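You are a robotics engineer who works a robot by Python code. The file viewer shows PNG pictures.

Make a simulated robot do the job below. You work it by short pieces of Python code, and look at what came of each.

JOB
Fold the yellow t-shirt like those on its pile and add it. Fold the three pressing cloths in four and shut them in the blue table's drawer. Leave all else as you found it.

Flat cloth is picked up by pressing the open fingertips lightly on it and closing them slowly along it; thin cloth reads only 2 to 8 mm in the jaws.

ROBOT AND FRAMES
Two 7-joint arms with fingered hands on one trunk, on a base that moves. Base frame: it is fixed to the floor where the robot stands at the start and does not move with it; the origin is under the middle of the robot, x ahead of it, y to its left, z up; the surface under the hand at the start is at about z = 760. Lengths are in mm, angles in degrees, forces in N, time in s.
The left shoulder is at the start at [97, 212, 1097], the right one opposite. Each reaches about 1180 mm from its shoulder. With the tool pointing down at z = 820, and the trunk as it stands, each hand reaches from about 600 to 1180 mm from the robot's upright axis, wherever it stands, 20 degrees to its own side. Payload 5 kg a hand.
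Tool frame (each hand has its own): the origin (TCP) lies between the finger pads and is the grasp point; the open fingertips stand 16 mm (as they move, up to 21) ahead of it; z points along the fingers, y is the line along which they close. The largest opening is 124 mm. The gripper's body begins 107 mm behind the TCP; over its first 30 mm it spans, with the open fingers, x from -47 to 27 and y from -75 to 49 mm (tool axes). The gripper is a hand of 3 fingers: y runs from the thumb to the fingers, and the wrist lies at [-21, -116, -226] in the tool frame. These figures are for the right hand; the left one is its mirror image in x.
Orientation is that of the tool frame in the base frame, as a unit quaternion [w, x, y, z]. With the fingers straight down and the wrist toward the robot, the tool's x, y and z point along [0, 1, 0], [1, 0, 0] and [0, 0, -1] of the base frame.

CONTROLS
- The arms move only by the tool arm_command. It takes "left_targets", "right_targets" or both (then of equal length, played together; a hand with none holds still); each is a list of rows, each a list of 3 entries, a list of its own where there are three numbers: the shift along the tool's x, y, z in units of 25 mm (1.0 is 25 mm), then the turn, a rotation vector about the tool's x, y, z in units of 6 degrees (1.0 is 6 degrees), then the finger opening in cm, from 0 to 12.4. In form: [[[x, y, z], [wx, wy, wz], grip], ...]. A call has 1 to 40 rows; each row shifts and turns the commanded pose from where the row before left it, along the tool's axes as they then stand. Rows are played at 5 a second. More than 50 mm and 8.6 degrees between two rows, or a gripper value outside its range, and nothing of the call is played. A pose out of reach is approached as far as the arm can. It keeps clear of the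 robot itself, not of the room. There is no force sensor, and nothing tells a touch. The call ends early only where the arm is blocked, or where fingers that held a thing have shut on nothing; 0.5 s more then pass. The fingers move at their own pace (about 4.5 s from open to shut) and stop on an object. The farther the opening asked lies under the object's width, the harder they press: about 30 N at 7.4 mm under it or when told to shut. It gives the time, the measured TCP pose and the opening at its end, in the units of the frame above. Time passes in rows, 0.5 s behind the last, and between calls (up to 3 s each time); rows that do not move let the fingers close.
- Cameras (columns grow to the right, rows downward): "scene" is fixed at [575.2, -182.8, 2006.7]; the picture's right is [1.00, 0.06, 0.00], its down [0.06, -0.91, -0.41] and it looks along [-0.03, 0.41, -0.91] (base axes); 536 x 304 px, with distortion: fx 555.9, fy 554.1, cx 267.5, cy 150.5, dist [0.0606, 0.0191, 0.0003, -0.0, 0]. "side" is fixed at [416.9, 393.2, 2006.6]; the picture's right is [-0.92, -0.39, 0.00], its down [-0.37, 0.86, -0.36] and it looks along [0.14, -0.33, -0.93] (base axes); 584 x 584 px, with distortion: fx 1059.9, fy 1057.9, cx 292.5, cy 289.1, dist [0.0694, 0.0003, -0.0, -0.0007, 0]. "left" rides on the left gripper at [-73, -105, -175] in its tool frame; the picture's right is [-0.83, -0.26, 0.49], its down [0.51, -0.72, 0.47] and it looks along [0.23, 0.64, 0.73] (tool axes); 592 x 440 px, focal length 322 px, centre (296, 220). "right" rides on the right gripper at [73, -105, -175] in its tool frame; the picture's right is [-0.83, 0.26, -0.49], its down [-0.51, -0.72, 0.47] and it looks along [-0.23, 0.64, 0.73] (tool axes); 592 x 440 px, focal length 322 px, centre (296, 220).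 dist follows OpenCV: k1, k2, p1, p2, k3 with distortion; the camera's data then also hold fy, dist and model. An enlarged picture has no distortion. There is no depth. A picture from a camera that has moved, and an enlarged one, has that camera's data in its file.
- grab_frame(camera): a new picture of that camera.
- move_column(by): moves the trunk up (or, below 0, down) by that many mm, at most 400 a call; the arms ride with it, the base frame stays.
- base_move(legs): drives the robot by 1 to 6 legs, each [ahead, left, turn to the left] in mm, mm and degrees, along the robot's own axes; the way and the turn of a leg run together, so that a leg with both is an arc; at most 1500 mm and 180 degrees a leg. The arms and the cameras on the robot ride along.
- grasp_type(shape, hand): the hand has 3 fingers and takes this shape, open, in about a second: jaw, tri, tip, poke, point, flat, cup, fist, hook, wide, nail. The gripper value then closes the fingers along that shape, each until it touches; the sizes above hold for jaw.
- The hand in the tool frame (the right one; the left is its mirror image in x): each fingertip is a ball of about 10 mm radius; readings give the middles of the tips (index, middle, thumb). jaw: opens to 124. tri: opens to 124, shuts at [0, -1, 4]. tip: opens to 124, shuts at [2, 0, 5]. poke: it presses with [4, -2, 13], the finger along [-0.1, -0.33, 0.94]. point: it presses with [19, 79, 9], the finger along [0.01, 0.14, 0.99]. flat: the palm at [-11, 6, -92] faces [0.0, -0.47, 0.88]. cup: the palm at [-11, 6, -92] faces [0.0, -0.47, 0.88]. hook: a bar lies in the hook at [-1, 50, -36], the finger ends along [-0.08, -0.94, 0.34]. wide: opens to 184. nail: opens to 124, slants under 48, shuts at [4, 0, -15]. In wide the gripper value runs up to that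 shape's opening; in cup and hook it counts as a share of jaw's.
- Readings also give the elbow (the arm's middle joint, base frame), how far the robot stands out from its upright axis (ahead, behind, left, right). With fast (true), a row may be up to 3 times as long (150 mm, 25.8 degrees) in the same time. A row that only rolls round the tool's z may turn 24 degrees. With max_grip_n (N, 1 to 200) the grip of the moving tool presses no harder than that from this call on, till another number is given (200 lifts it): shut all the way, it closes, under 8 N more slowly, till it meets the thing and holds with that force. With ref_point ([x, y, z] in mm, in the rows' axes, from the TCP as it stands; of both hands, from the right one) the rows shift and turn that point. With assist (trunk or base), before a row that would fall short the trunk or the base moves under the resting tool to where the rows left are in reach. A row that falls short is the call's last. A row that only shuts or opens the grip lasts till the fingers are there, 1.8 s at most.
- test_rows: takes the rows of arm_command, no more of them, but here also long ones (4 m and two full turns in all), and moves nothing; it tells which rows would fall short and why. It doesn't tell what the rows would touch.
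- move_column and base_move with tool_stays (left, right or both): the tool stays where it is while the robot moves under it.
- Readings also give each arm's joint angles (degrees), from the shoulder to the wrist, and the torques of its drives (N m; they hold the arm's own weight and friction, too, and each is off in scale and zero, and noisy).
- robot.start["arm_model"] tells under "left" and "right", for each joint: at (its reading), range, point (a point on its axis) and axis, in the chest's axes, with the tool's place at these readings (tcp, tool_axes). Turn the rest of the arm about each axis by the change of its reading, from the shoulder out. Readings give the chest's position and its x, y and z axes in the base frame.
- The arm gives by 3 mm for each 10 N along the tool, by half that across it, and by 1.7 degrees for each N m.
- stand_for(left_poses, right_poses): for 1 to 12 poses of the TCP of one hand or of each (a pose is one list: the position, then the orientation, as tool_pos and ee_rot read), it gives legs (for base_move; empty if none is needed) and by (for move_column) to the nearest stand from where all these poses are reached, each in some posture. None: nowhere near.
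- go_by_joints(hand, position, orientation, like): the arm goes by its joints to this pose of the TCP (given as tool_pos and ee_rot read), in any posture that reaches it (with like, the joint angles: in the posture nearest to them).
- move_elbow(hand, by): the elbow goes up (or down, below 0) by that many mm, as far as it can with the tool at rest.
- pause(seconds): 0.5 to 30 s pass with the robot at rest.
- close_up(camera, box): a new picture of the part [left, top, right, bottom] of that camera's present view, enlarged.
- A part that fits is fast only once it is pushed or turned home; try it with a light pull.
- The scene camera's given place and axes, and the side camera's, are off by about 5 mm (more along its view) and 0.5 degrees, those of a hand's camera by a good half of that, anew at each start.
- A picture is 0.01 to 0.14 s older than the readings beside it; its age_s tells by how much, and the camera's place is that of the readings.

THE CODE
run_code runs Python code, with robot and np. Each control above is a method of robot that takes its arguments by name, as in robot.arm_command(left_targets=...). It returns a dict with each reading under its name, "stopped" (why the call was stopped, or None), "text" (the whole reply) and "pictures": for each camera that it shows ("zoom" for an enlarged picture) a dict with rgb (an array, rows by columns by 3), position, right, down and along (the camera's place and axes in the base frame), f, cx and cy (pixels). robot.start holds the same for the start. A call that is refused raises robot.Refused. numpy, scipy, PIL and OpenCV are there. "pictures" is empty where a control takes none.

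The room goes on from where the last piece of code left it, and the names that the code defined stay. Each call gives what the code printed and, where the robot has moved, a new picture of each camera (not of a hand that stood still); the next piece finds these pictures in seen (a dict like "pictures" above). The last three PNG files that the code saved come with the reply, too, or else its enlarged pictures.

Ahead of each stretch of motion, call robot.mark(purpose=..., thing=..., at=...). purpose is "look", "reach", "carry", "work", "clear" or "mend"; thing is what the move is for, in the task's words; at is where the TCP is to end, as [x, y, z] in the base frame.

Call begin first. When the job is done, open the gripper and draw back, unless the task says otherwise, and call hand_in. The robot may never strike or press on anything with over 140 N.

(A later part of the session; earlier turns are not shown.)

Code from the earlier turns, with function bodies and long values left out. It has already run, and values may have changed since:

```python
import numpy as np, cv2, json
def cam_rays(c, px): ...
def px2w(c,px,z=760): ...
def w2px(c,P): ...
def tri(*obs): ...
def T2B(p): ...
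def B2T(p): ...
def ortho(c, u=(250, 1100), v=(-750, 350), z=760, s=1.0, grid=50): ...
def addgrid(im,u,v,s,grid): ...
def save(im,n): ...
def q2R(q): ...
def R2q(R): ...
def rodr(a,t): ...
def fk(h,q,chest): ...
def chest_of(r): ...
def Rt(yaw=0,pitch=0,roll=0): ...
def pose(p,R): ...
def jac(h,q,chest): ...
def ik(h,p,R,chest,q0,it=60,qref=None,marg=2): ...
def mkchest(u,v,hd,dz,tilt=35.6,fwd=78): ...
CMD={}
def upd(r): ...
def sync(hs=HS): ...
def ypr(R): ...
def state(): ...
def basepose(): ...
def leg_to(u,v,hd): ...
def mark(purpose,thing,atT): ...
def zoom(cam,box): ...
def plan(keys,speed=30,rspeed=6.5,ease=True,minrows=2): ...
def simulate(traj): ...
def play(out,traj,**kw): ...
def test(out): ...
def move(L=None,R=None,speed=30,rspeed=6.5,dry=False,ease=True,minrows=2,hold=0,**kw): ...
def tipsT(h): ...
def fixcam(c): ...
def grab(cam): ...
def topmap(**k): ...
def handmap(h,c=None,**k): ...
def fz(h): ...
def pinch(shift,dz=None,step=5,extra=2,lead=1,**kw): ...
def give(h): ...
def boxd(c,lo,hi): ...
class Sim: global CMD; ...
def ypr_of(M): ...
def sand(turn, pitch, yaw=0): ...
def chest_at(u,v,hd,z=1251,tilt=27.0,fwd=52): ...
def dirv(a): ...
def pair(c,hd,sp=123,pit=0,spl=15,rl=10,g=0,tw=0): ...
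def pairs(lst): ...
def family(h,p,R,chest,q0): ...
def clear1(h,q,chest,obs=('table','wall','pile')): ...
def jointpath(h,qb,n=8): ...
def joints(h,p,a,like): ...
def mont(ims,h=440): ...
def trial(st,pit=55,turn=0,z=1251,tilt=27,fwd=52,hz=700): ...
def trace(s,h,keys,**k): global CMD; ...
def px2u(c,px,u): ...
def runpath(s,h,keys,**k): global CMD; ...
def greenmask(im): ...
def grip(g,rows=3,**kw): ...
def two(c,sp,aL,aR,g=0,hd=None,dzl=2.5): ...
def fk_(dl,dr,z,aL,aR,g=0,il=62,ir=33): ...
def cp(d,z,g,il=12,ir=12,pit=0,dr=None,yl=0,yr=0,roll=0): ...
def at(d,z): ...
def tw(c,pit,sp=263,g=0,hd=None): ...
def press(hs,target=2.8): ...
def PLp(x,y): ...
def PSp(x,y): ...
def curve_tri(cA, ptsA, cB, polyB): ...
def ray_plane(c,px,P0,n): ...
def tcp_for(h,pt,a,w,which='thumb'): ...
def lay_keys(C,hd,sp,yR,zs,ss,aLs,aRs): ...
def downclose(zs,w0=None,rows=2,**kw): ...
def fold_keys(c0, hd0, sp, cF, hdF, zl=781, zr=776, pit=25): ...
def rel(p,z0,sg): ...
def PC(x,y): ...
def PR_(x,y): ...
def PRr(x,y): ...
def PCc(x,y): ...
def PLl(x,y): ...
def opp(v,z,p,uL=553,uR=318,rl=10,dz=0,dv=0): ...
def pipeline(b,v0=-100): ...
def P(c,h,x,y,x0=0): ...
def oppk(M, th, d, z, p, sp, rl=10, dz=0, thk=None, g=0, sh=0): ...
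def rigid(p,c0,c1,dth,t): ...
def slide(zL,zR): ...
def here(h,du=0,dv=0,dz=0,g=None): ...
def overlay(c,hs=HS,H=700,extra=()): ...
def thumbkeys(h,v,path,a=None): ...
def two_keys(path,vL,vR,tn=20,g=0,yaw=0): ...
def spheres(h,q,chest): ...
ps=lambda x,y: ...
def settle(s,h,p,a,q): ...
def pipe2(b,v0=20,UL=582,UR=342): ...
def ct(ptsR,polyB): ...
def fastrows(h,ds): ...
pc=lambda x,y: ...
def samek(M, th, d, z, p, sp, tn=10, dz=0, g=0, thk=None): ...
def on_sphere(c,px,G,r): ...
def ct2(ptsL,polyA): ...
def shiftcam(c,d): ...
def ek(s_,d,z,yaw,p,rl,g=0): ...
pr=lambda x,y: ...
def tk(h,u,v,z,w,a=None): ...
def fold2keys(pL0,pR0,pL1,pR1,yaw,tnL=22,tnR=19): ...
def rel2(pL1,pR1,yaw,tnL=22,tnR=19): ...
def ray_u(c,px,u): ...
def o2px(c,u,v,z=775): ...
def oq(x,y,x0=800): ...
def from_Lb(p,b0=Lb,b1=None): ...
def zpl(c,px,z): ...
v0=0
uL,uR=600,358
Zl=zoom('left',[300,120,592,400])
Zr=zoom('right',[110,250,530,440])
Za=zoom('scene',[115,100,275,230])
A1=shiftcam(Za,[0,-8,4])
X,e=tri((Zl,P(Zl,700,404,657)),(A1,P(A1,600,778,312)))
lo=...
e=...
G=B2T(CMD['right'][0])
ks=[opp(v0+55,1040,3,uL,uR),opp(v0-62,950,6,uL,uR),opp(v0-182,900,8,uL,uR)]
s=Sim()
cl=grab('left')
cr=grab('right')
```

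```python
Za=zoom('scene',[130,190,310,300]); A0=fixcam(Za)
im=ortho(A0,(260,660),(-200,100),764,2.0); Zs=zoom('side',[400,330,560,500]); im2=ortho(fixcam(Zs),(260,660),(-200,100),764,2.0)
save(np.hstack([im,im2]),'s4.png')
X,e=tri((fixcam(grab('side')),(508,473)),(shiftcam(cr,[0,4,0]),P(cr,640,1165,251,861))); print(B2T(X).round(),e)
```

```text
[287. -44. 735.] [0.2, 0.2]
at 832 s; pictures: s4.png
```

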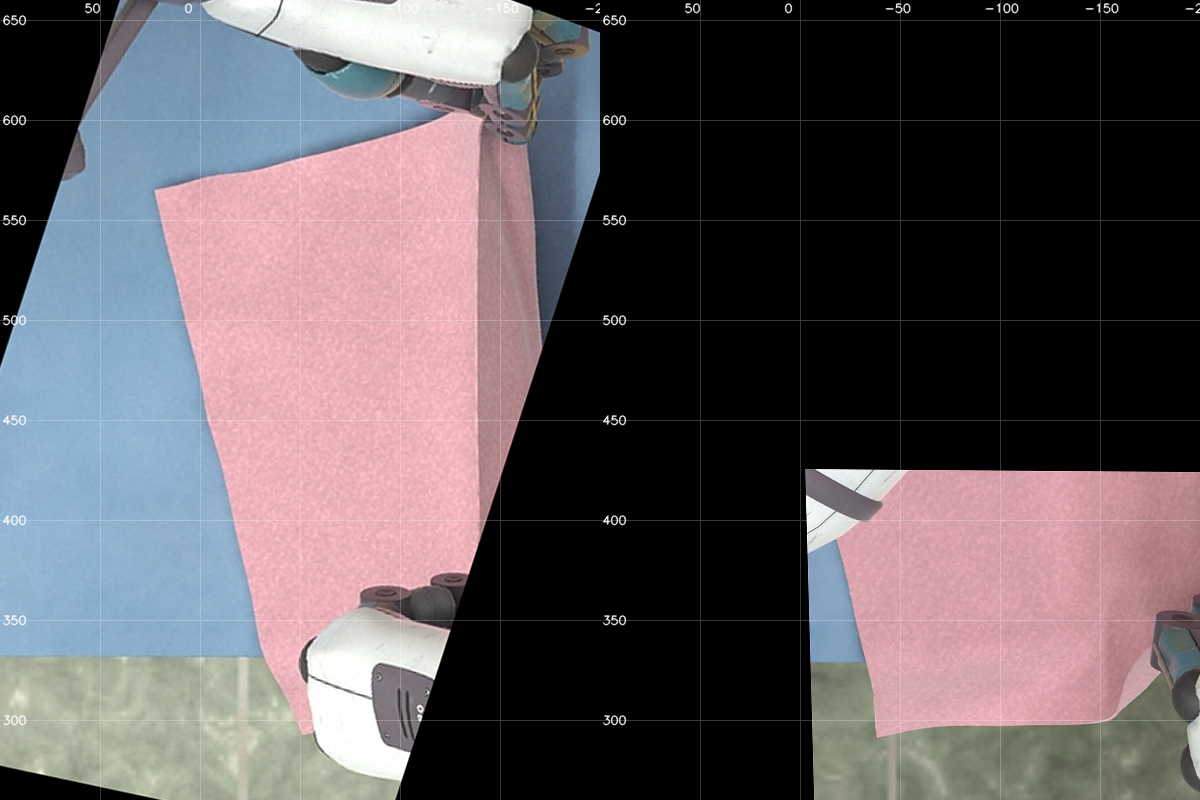

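```python
import linecache
ks_=[k for k in linecache.cache if k.startswith('code')]
ks_.sort(key=lambda k:int(k[4:]))
hits=[k for k in ks_ if any(w in ''.join(linecache.cache[k][2]) for w in ('oppk(',' ek(','[ek(','rigid(','fold2keys('))]
print(hits)
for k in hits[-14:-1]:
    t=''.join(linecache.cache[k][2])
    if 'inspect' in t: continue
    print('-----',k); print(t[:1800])
```

```text
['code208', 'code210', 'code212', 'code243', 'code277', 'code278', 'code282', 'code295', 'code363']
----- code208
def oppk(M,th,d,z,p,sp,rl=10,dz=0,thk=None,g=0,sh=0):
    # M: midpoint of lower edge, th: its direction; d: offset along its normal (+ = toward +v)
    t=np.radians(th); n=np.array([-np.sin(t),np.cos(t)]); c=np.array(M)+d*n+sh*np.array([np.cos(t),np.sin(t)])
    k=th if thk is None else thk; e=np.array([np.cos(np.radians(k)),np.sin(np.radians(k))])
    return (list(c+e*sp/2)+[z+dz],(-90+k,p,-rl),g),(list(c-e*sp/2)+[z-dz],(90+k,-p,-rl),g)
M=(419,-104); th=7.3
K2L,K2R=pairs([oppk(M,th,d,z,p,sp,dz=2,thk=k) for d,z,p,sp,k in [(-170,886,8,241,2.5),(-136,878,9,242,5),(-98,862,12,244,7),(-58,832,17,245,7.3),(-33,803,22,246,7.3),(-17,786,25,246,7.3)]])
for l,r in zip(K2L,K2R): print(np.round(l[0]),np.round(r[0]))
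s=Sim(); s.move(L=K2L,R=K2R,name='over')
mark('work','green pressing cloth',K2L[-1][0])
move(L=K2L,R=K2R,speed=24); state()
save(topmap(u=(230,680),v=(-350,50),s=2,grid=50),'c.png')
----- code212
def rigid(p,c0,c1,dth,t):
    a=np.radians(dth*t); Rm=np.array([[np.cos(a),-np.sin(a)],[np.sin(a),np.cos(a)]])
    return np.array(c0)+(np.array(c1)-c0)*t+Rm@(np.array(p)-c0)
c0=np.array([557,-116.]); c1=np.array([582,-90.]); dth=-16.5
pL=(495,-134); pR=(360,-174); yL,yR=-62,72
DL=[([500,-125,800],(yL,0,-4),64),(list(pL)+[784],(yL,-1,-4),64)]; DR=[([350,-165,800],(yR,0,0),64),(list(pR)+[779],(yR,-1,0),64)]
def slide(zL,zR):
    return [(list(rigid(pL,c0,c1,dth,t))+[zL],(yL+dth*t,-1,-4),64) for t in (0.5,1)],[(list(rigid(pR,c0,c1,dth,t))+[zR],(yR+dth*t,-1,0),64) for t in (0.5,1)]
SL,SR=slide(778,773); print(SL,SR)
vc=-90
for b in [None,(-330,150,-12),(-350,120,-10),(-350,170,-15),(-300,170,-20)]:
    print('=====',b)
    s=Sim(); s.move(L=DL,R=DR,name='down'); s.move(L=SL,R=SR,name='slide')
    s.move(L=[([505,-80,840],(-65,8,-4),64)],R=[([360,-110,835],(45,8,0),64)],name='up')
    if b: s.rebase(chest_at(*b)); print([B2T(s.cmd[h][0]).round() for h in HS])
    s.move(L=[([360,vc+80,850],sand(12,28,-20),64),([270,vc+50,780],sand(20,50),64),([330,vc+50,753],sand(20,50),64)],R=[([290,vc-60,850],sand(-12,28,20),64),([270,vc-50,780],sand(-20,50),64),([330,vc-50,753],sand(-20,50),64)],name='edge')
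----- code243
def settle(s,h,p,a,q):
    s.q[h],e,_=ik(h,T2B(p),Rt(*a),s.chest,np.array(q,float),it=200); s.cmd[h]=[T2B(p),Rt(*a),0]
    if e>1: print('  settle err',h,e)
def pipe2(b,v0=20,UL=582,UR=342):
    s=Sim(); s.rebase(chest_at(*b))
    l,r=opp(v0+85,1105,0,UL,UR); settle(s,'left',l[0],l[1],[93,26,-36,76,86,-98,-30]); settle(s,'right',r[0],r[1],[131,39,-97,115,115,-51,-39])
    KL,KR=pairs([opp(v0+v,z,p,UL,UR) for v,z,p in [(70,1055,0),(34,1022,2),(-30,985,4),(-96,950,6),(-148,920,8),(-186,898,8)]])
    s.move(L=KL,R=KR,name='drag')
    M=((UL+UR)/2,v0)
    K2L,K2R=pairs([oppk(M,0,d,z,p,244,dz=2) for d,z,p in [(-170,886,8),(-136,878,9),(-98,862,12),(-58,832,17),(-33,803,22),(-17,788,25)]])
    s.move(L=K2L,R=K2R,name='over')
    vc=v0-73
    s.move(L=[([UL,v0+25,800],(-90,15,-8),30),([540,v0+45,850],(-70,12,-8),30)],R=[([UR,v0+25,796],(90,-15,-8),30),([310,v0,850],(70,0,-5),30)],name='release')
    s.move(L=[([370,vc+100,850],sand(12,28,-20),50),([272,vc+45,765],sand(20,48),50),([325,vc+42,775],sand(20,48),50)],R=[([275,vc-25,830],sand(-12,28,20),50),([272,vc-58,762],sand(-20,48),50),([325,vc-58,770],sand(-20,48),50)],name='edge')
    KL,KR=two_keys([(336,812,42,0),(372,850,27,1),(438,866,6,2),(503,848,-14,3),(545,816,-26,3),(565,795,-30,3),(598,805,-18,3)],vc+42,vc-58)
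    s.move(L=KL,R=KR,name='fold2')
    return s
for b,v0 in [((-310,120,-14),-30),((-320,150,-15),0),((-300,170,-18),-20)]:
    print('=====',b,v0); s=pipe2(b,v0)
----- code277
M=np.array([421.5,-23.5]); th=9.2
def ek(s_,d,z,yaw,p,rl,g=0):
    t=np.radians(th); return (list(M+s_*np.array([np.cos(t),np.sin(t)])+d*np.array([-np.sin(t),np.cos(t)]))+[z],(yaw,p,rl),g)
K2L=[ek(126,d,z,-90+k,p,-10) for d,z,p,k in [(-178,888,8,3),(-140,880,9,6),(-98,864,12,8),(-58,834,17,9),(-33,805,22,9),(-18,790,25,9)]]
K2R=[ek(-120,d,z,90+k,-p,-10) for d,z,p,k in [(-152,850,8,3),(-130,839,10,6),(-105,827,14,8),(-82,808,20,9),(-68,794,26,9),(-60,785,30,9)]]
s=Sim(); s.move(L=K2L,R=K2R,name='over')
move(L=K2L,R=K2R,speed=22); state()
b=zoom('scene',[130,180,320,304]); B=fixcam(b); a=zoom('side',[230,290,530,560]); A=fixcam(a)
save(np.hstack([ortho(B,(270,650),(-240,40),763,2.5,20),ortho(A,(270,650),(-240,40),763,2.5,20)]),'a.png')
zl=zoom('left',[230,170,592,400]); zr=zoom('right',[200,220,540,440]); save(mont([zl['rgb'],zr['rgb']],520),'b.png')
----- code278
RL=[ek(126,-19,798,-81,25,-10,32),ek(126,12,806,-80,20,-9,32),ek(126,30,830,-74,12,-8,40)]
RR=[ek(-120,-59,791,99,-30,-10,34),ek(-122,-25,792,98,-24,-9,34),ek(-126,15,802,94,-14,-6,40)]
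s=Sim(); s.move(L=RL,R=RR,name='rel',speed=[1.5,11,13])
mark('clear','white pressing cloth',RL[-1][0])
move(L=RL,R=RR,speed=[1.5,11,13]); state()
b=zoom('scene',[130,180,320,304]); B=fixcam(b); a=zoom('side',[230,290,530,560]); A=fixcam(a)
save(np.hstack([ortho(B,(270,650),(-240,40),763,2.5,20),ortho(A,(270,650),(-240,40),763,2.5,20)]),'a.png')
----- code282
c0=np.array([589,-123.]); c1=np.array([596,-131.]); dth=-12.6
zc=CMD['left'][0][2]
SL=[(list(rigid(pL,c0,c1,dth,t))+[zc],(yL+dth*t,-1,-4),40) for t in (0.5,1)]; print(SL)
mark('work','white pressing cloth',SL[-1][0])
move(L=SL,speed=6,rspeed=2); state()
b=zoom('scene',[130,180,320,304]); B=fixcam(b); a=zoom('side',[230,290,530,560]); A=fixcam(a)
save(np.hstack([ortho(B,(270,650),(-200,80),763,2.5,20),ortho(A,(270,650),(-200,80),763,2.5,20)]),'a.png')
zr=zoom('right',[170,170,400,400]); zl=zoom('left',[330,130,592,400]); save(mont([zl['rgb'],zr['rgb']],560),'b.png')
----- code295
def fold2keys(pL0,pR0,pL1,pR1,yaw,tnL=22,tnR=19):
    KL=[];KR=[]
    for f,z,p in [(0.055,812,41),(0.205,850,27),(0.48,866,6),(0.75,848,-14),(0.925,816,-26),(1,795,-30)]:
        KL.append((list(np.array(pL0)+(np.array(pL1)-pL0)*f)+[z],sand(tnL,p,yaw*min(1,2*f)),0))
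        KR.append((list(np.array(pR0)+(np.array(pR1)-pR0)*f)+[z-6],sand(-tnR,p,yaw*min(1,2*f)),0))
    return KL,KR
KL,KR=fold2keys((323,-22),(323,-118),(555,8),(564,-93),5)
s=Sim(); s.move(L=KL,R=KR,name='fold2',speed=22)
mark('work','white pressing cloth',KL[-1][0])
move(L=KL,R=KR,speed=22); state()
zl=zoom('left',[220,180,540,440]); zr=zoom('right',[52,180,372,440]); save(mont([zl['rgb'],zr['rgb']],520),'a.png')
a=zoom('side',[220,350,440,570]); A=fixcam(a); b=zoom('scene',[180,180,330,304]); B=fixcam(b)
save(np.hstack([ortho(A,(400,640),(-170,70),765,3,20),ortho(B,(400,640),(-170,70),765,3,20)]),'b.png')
at 832 s; pictures: none, as the robot has not moved
```

```python
M=np.array([421.,-11.]); th=13
K2L=[ek(s_,d,z,-90+k,p,-10) for s_,d,z,p,k in [(131,-176,899,8,5),(127,-136,890,9,9),(125,-94,872,12,12),(125,-51,839,17,13),(125,-23,808,22,13),(125,-8,791,25,13)]]
K2R=[ek(s_,d,z,90+k,-p,-10) for s_,d,z,p,k in [(-110,-148,886,8,5),(-116,-128,876,9,9),(-120,-97,860,12,12),(-121,-58,830,17,13),(-121,-33,801,22,13),(-121,-18,784,25,13)]]
for l,r in zip(K2L,K2R): print(np.round(l[0]),np.round(r[0]),np.linalg.norm(np.array(l[0])-r[0]).round())
s=Sim(); s.move(L=K2L,R=K2R,name='over')
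```

```text
[ 588. -153.  899.] [ 347. -180.  886.] 243.0
[ 575. -115.  890.] [ 337. -162.  876.] 244.0
[564. -74. 872.] [ 326. -133.  860.] 245.0
[554. -33. 839.] [316. -95. 830.] 246.0
[548.  -5. 808.] [311. -70. 801.] 246.0
[545.   9. 791.] [307. -56. 784.] 246.0
over 10 rows | l-table:30(mcp,9), l-bluecloth:33(fore,9)
     left err 0.3 lim (np.float64(27.0), 2) q [ 60.  22. -20.  75.  82. -65. -50.] elb [152. 410. 887.]
     right err 0.2 lim (np.float64(33.0), 6) q [ 80.  31. -70. 107.  63. -82. -53.] elb [ -16. -391.  996.]
at 832 s; pictures: none, as the robot has not moved
```

```python
mark('work','pink pressing cloth',K2L[-1][0])
move(L=K2L,R=K2R,speed=22); state()
b=zoom('scene',[130,180,320,304]); B=fixcam(b); a=zoom('side',[230,290,530,560]); A=fixcam(a)
save(np.hstack([ortho(B,(260,650),(-220,60),763,2.3,20),ortho(A,(260,650),(-220,60),763,2.3,20)]),'a.png')
zl=zoom('left',[230,170,592,440]); zr=zoom('right',[200,220,540,440]); save(mont([zl['rgb'],zr['rgb']],600),'b.png')
```

```text
left T [544.3  10.  791. ] ypr [-77.2  24.9 -10.2] err [-0.3  0.6  0. ] w 0.0 elb [153.5 412.4 889. ] tipz [780.5 775.9 773.3]
    q [ 60.4  22.8 -20.   74.5  82.3 -64.5 -49.6] tq [42.9 10.1 11.4 10.7  1.   1.1  0.3]
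right T [307.2 -55.7 784.2] ypr [103.  -25.1 -10.1] err [0.  0.  0.2] w 0.0 elb [ -15.5 -390.9  995.9] tipz [767.  771.1 775.4]
    q [ 80.   31.4 -69.7 107.   63.3 -82.5 -53.3] tq [39.   2.8 15.3  7.6  0.6  0.5 -0. ]
at 835 s; pictures: scene, right, left, side, a.png, b.png
```

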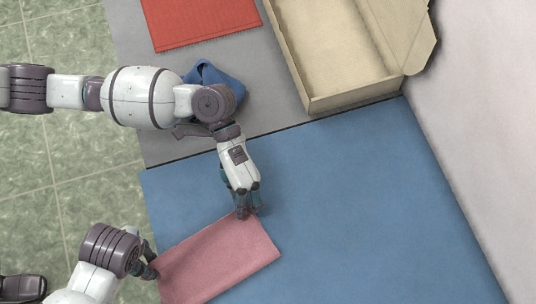

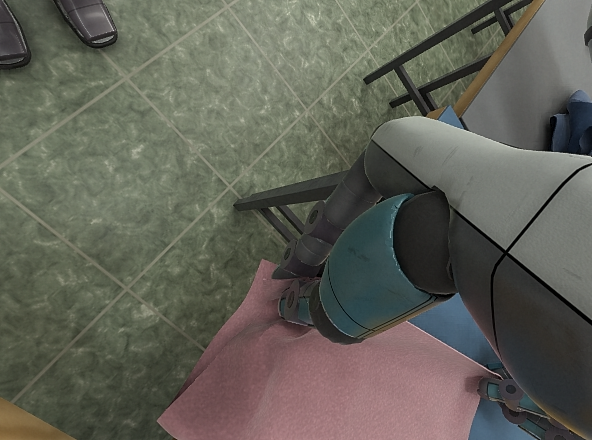

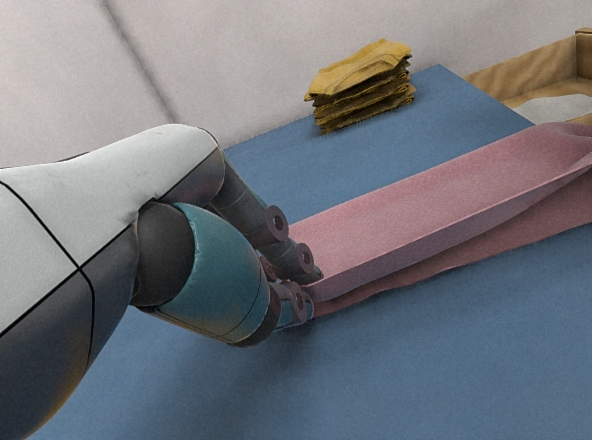

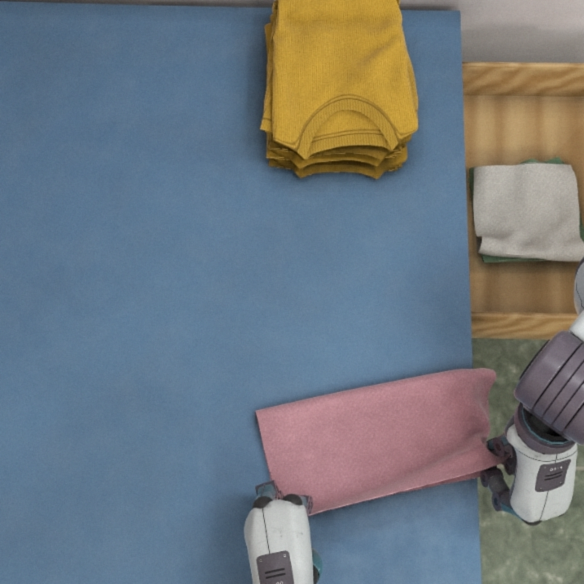

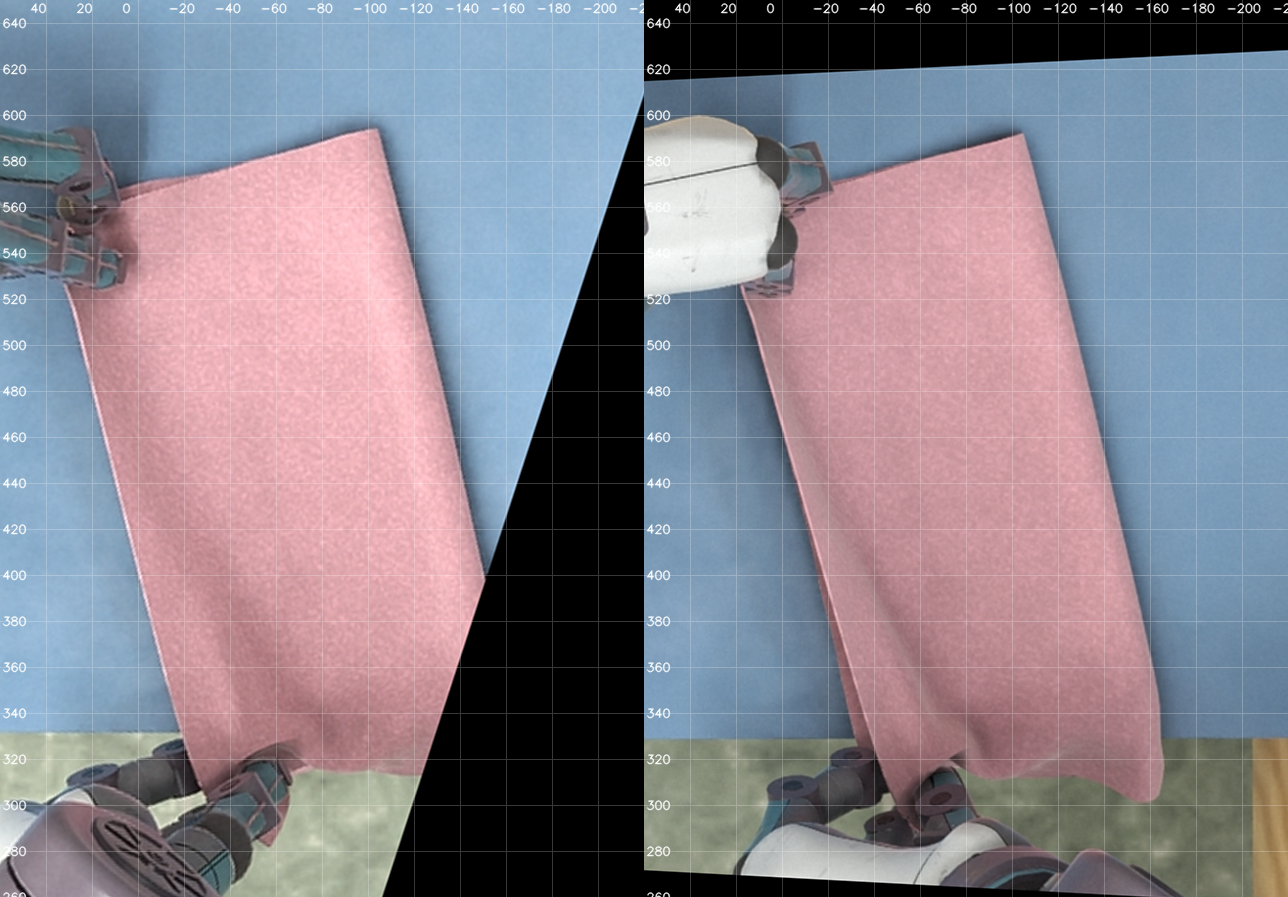

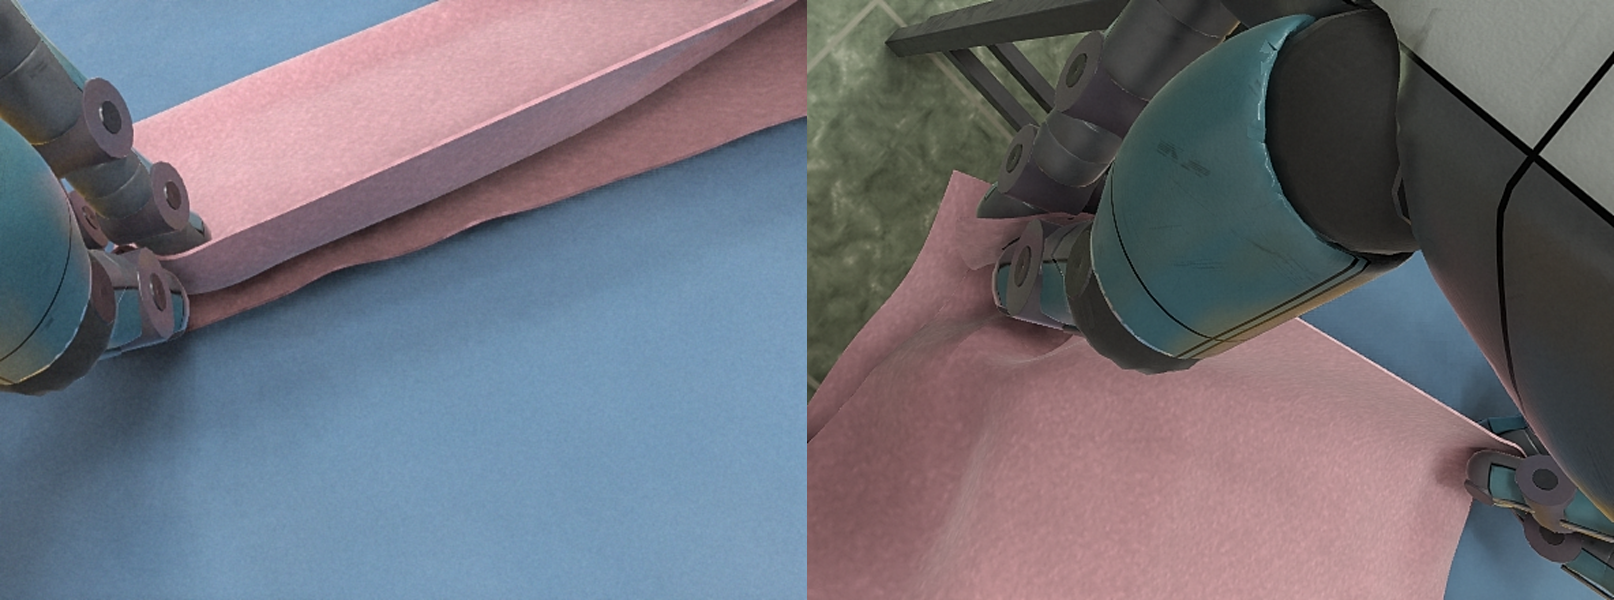

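```python
def sd(X): 
    t=np.radians(th); q=np.array(X[:2])-M; return np.round([q@[np.cos(t),np.sin(t)],q@[-np.sin(t),np.cos(t)],X[2]],0)
def op(c,x,y,x0=0,s=2.3,u1=650,v1=60): return w2px(c,T2B([u1-y/s,v1-(x-x0)/s,763]))[0]
polyA=[op(A,x,y,644) for x,y in [(742,288),(765,350),(793,445),(825,565),(850,655),(875,735),(905,810)]]
for Xx,e in curve_tri(B,[op(B,x,y) for x,y in [(68,290),(92,385),(118,490),(145,600),(170,690),(195,770)]],A,polyA): print('top',sd(Xx),e)
print('lower',[sd([650-y/2.3,60-(x-644)/2.3,763]) for x,y in [(815,560),(835,650),(856,735)]])
print('fold',[sd([650-y/2.3,60-(x-644)/2.3,763]) for x,y in [(1024,133),(1075,350),(1120,530),(1155,690)]])
print('lower L',[sd(B2T(px2w(zl,P(zl,600,*p),767))[0]) for p in [(190,331),(400,252),(600,190),(800,118)]])
for Xx,e in curve_tri(zl,[P(zl,600,*p) for p in [(215,245),(400,158),(600,70),(750,3)]],shiftcam(A,[0,-8,6]),polyA): print('topL',sd(Xx),e)
```

```text
top [106.   8. 791.] [0.1, 0.1]
top [ 64.   5. 798.] [0.1, 0.1]
top [ 18.   4. 802.] [0.1, 0.1]
top [-29.   2. 804.] [0.0, 0.0]
top [-69.  -0. 806.] [0.1, 0.1]
top [-104.   -4.  809.] [0.1, 0.1]
lower [array([-15.,  -0., 763.]), array([-55.,   0., 763.]), array([-93.,  -0., 763.])]
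fold [array([ 146., -130.,  763.]), array([  49., -131.,  763.]), array([ -32., -132.,  763.]), array([-103., -131.,  763.])]
lower L [array([120.,   2., 767.]), array([ 55.,  -0., 767.]), array([ -0.,   3., 767.]), array([-52.,   2., 767.])]
topL [102.  -1. 792.] [0.1, 0.1]
topL [ 46.  -5. 794.] [0.1, 0.1]
topL [-10.  -7. 797.] [0.0, 0.0]
topL [-49.  -8. 799.] [0.2, 0.2]
at 835 s; pictures: none, as the robot has not moved
```

```python
K3L=[ek(125,d,z,-77,p,-10) for d,z,p in [(-20,832,20),(-50,860,15),(-70,850,15),(-45,816,21),(-25,790,25)]]
K3R=[ek(-121,d,z,103,-p,-10) for d,z,p in [(-30,824,20),(-58,850,15),(-76,841,15),(-52,808,21),(-32,783,25)]]
mark('mend','pink pressing cloth',K3L[-1][0])
move(L=K3L,R=K3R,speed=18); state()
b=zoom('scene',[130,180,320,304]); B=fixcam(b); a=zoom('side',[230,290,530,560]); A=fixcam(a)
save(np.hstack([ortho(B,(260,650),(-220,60),763,2.3,20),ortho(A,(260,650),(-220,60),763,2.3,20)]),'a.png')
zl=zoom('left',[230,170,592,440]); zr=zoom('right',[200,220,540,440]); save(mont([zl['rgb'],zr['rgb']],600),'b.png')
```

```text
left T [548.5  -6.6 789.5] ypr [-77.   24.9 -10.1] err [ 0.1  0.7 -0.5] w 0.0 elb [158.7 401.8 892. ] tipz [779.  774.5 771.8]
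    q [ 61.5  21.7 -21.3  72.8  82.1 -63.4 -49.9] tq [43.1  9.6 11.6 11.2  1.   0.9  0.1]
right T [310.8 -69.3 782.6] ypr [102.9 -25.  -10.1] err [ 0.5  0.1 -0.4] w 0.0 elb [ -21.4 -397.3  998. ] tipz [765.4 769.5 773.8]
    q [ 79.7  32.4 -69.1 106.3  64.  -82.  -54.8] tq [38.8  2.8 15.   7.   0.6  0.4  0. ]
at 838 s; pictures: scene, right, left, side, a.png, b.png
```

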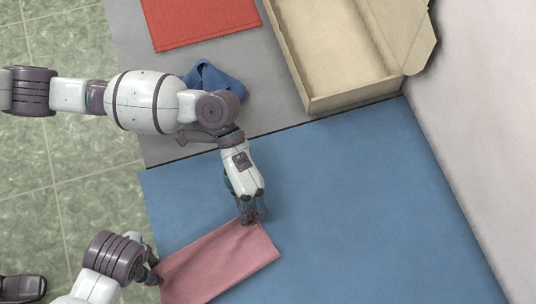

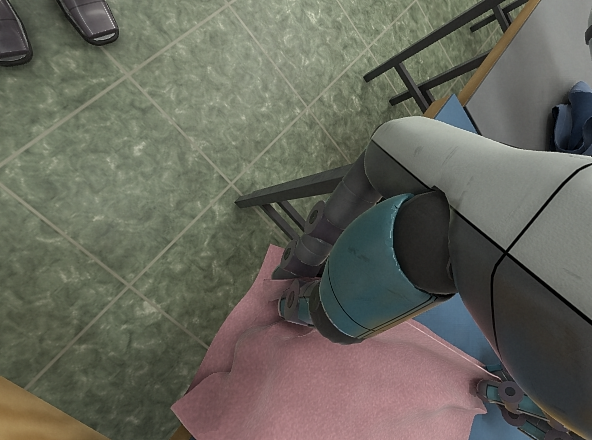

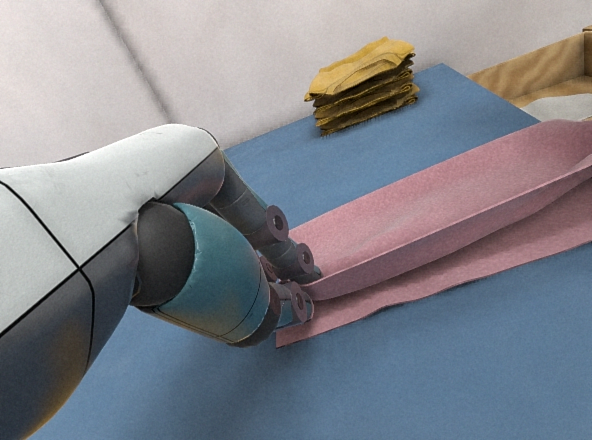

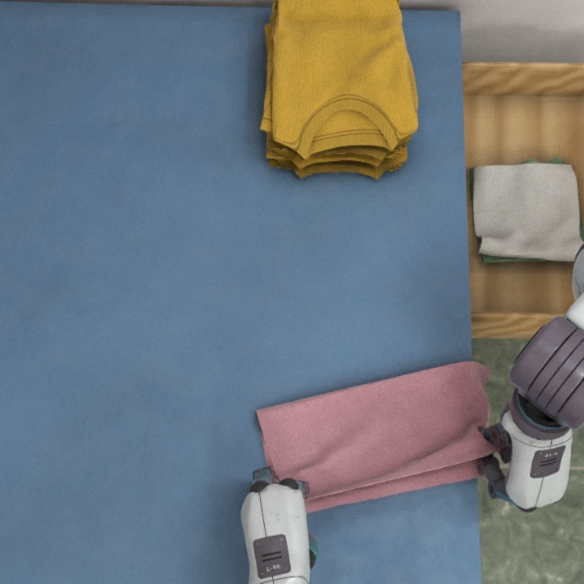

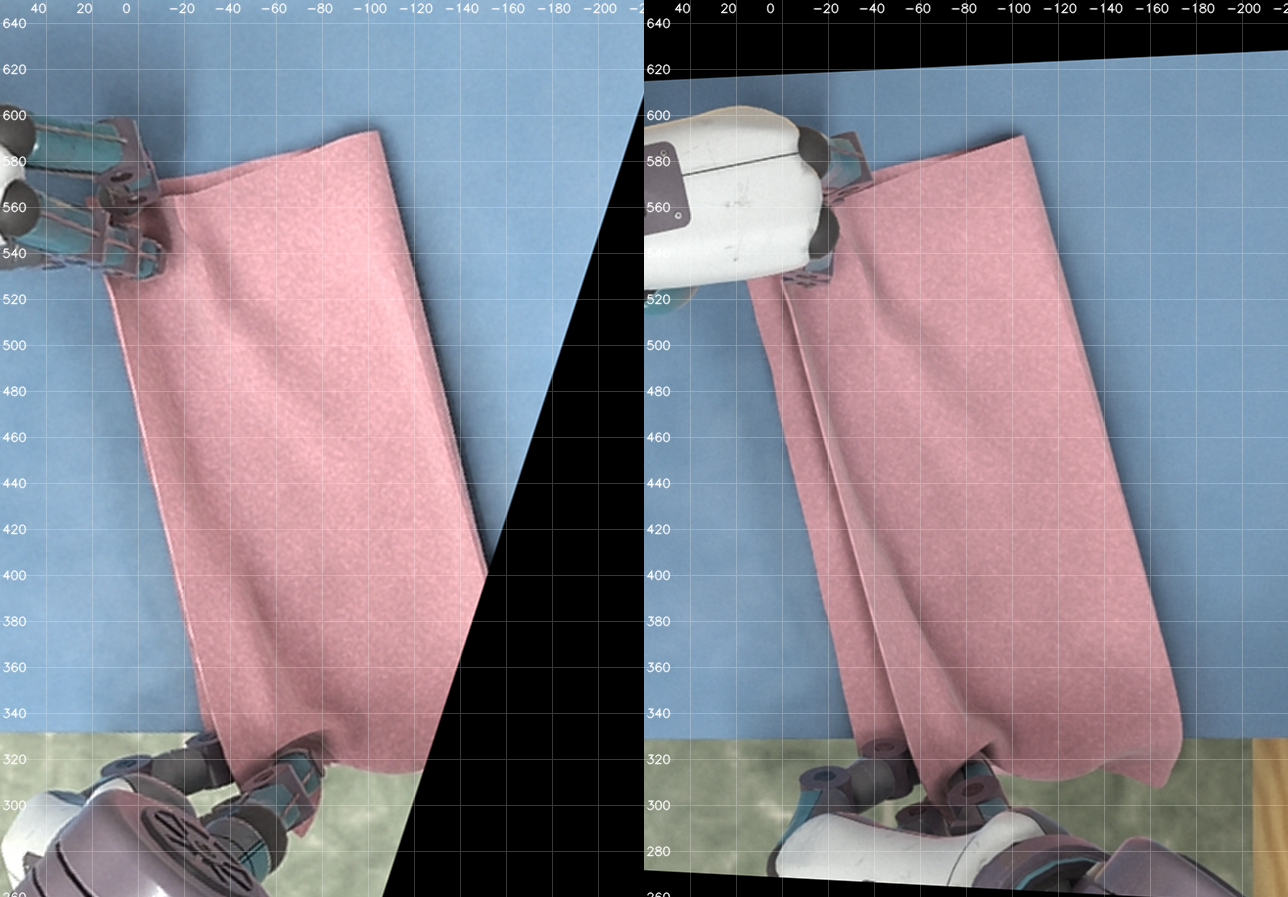

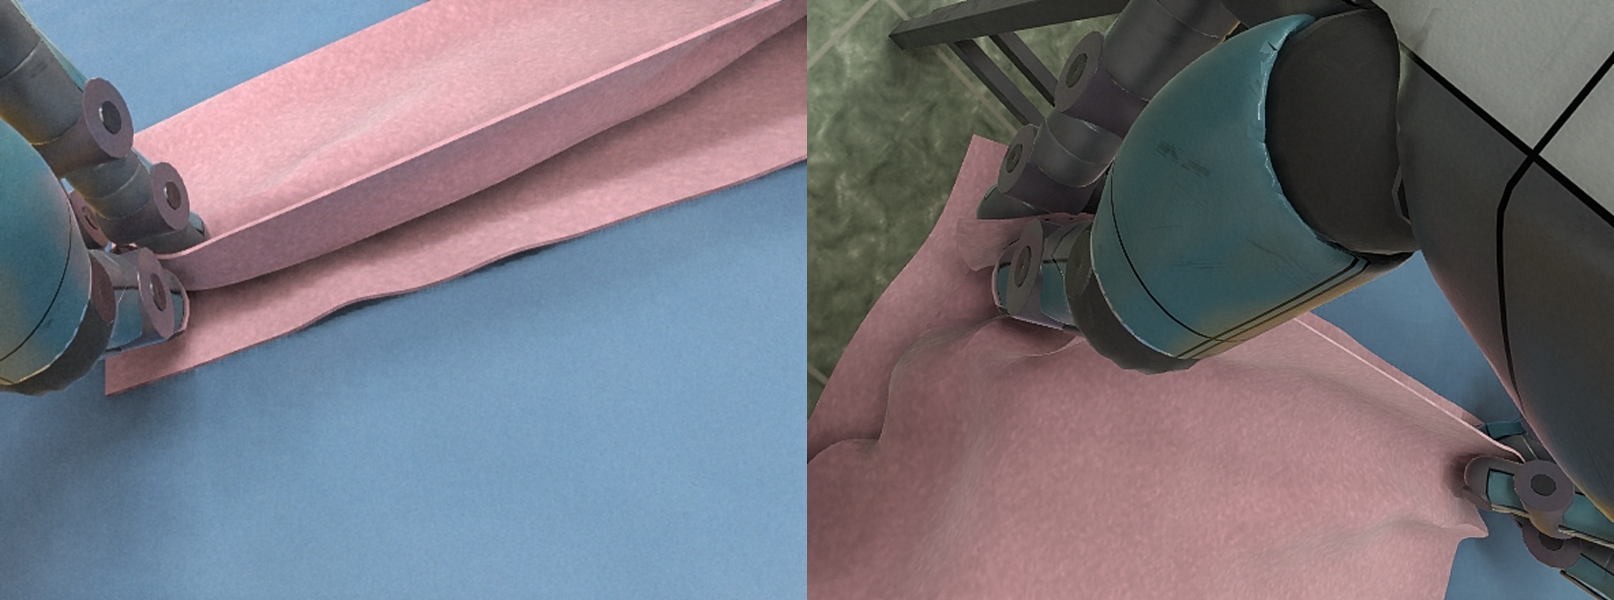

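```python
RL=[ek(125,-25,798,-77,25,-10,32),ek(125,8,804,-76,20,-9,32),ek(123,22,828,-70,12,-8,44)]
RR=[ek(-121,-31,789,103,-25,-10,34),ek(-123,4,790,101,-21,-9,34),ek(-122,22,815,94,-12,-6,44)]
s=Sim(); s.move(L=RL,R=RR,name='rel',speed=[1.5,11,13])
mark('clear','pink pressing cloth',RL[-1][0])
move(L=RL,R=RR,speed=[1.5,11,13]); state()
b=zoom('scene',[130,180,320,304]); B=fixcam(b); a=zoom('side',[230,290,530,560]); A=fixcam(a)
save(np.hstack([ortho(B,(260,650),(-220,60),763,2.3,20),ortho(A,(260,650),(-220,60),763,2.3,20)]),'a.png')
save(mont([grab('left')['rgb'],grab('right')['rgb']],600),'b.png')
```

```text
rel 13 rows | l-table:30(mcp,0), l-bluecloth:33(fore,0)
     left err 0.3 lim (np.float64(45.0), 2) q [ 63.  28. -26.  84.  70. -68. -30.] elb [170. 448. 917.]
     right err 0.2 lim (np.float64(32.0), 6) q [ 78.  30. -63. 106.  73. -81. -47.] elb [ -19. -384.  985.]
left T [536.4  38.9 827.5] ypr [-70.1  12.1  -7.7] err [ 0.5  0.8 -0.5] w 44.1 elb [169.7 448.  915.9] tipz [819.9 818.1 808.1]
    q [ 63.2  28.2 -25.5  84.   70.3 -68.4 -30.9] tq [41.2  8.9 13.7  9.7  1.   1.1  0.2]
right T [296.7 -16.3 815.4] ypr [ 93.8 -12.   -6. ] err [-0.5  0.7  0.4] w 42.9 elb [ -19.2 -384.   984. ] tipz [793.6 795.6 809.3]
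    q [ 77.6  30.4 -63.2 106.6  72.9 -80.9 -47.1] tq [38.6  1.6 14.8  7.   0.8  1.1  0.1]
at 843 s; pictures: scene, right, left, side, a.png, b.png
```

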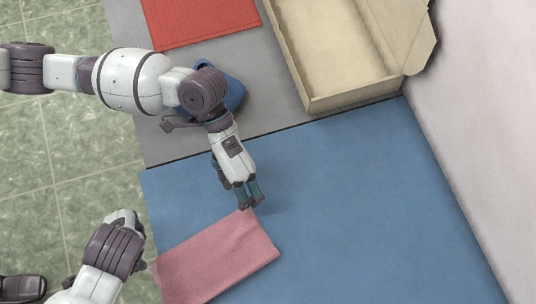

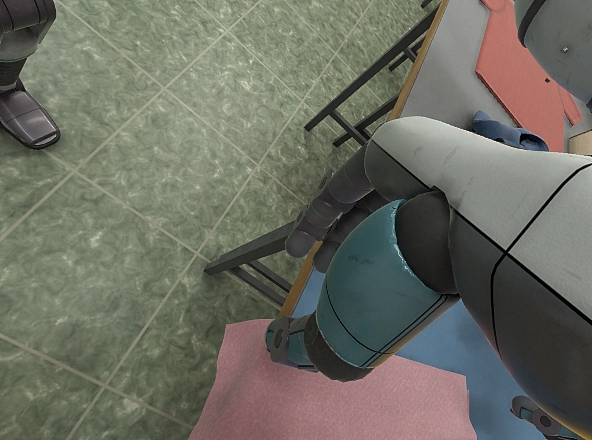

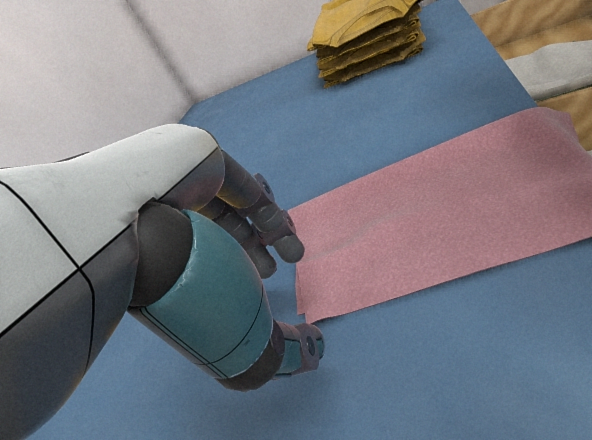

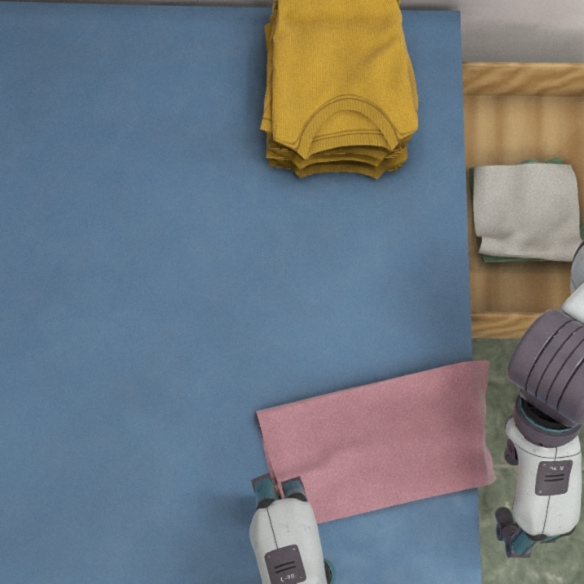

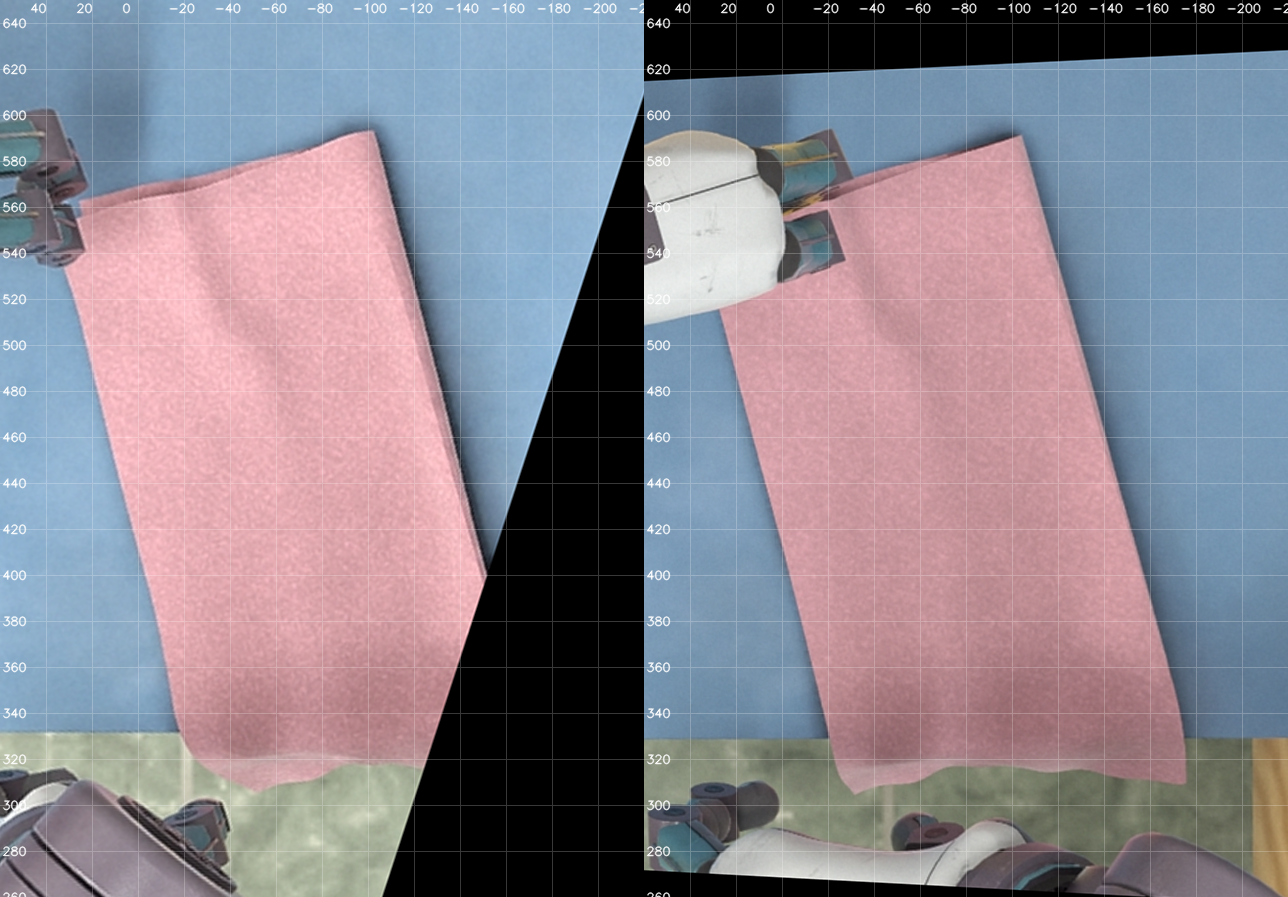

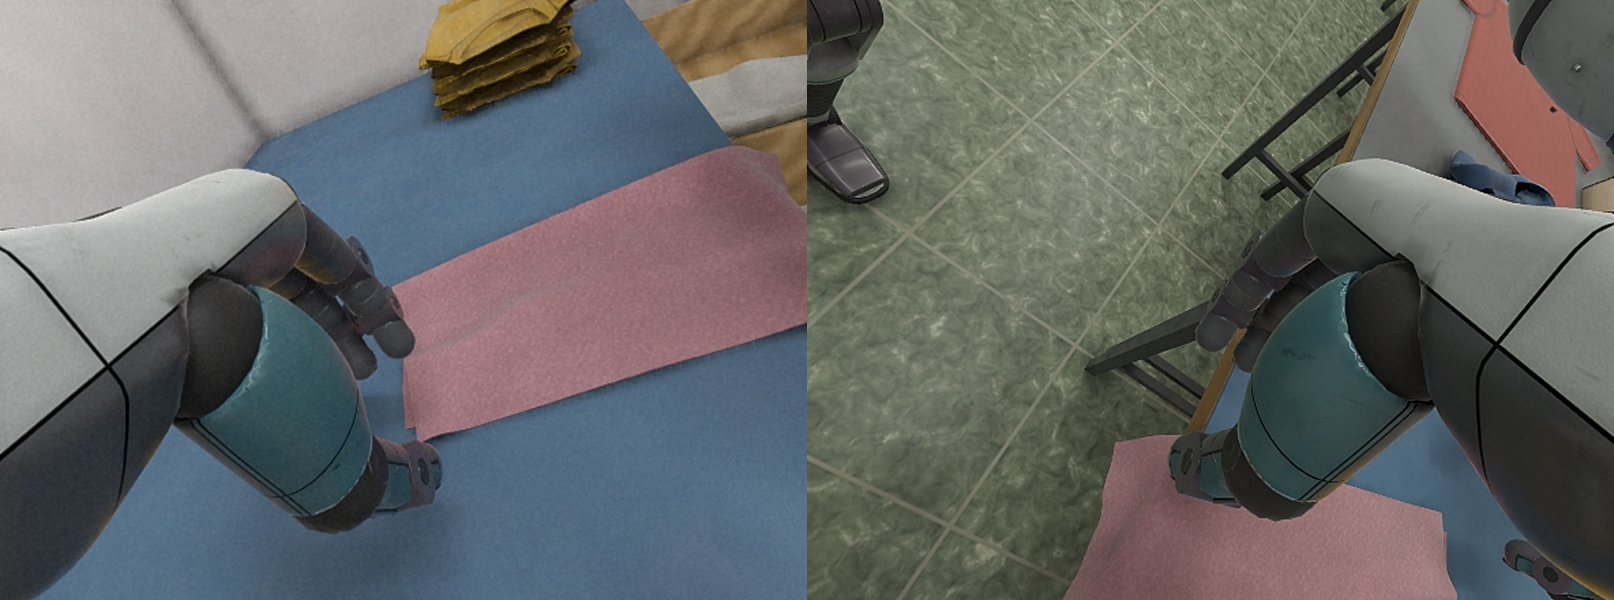

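```python
c0=np.array([577,-41.]); c1=np.array([596,-72.]); dth=-14.3
pL=(515,-59); pR=(368,-92); yL,yR=-62,80
DL=[([522,-35,812],(yL-3,3,-5),60),([516,-57,795],(yL,0,-4),64),(list(pL)+[783],(yL,-1,-4),64)]
DR=[([335,-65,812],(86,-5,-3),60),([364,-89,792],(yR,-1,0),64),(list(pR)+[777],(yR,-1,0),64)]
def slide(zL,zR):
    return [(list(rigid(pL,c0,c1,dth,t))+[zL],(yL+dth*t,-1,-4),64) for t in (0.5,1)],[(list(rigid(pR,c0,c1,dth,t))+[zR],(yR+dth*t,-1,0),64) for t in (0.5,1)]
SL,SR=slide(778,773); print(SL[-1],SR[-1])
s=Sim(); s.move(L=DL,R=DR,name='down'); s.move(L=SL,R=SR,name='slide')
```

```text
([np.float64(531.4750424237648), np.float64(-74.1283443765136), 778], (-76.3, -1, -4), 64) ([np.float64(380.8787624871044), np.float64(-69.79700864269708), 773], (65.7, -1, 0), 64)
down 6 rows | l-table:51(mcp,5), r-table:45(mcp,5)
     left err 0.2 lim (np.float64(43.0), 2) q [ 68.  20. -37.  81.  50. -71. -13.] elb [192. 367. 919.]
     right err 0.3 lim (np.float64(35.0), 6) q [ 75.  31. -56.  89.  83. -75. -54.] elb [ -34. -387.  973.]
slide 4 rows | l-table:46(mcp,2), r-table:41(mcp,2)
     left err 0.2 lim (np.float64(40.0), 2) q [ 73.  17. -38.  71.  60. -72. -31.] elb [215. 337. 944.]
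     right err 0.2 lim (np.float64(42.0), 6) q [ 73.  31. -56.  92.  75. -68. -38.] elb [ -39. -381.  962.]
at 843 s; pictures: none, as the robot has not moved
```

```python
mark('reach','pink pressing cloth',DL[-1][0])
move(L=DL,R=DR,speed=16); press(['left','right'],2.0); state()
zL=CMD['left'][0][2]; zR=CMD['right'][0][2]
SL,SR=slide(zL,zR)
mark('work','pink pressing cloth',SL[-1][0])
move(L=SL,R=SR,speed=6,rspeed=2.2); state()
b=zoom('scene',[130,180,320,304]); B=fixcam(b); a=zoom('side',[230,290,530,560]); A=fixcam(a)
save(np.hstack([ortho(B,(260,650),(-220,60),763,2.3,20),ortho(A,(260,650),(-220,60),763,2.3,20)]),'a.png')
save(mont([grab('left')['rgb'],grab('right')['rgb']],600),'b.png')
```

```text
give {'left': 0.0, 'right': -0.3}
  give {'left': 1.4, 'right': 1.9}
left T [515.  -59.4 781.4] ypr [-62.   -0.9  -4. ] err [ 0.  -0.4  1.4] w 62.7 elb [190.1 366.7 918. ] tipz [768.1 765.2 769. ]
    q [ 68.   19.6 -36.5  80.9  50.  -70.8 -12.8] tq [42.1  4.7 12.8 10.1  0.2  0.8  0.2]
right T [368.1 -91.8 775.6] ypr [80.2 -1.1 -0.2] err [0.1 0.2 1.9] w 62.7 elb [ -33.3 -386.   973.1] tipz [760.3 759.8 763.3]
    q [ 74.8  31.  -56.2  88.8  83.3 -74.6 -54.7] tq [39.7  5.  13.   6.9  0.8  0.7  0.1]
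left T [531.2 -74.2 781.9] ypr [-76.5  -0.8  -3.7] err [-0.3 -0.   1.9] w 63.6 elb [214.6 336.4 943.1] tipz [768.6 765.  769.3]
    q [ 73.2  17.1 -37.7  70.9  59.8 -72.7 -31.4] tq [43.5  4.2 11.6  9.4  0.4  0.5  0.2]
right T [380.6 -69.4 775.2] ypr [65.8 -0.7 -0. ] err [-0.2  0.4  1.5] w 63.9 elb [ -38.5 -383.   963.9] tipz [759.7 759.6 762.6]
    q [ 73.6  30.8 -56.5  92.3  75.3 -68.  -37.7] tq [40.3  4.9 14.4  7.9  0.7  1.2  0. ]
at 848 s; pictures: scene, right, left, side, a.png, b.png
```

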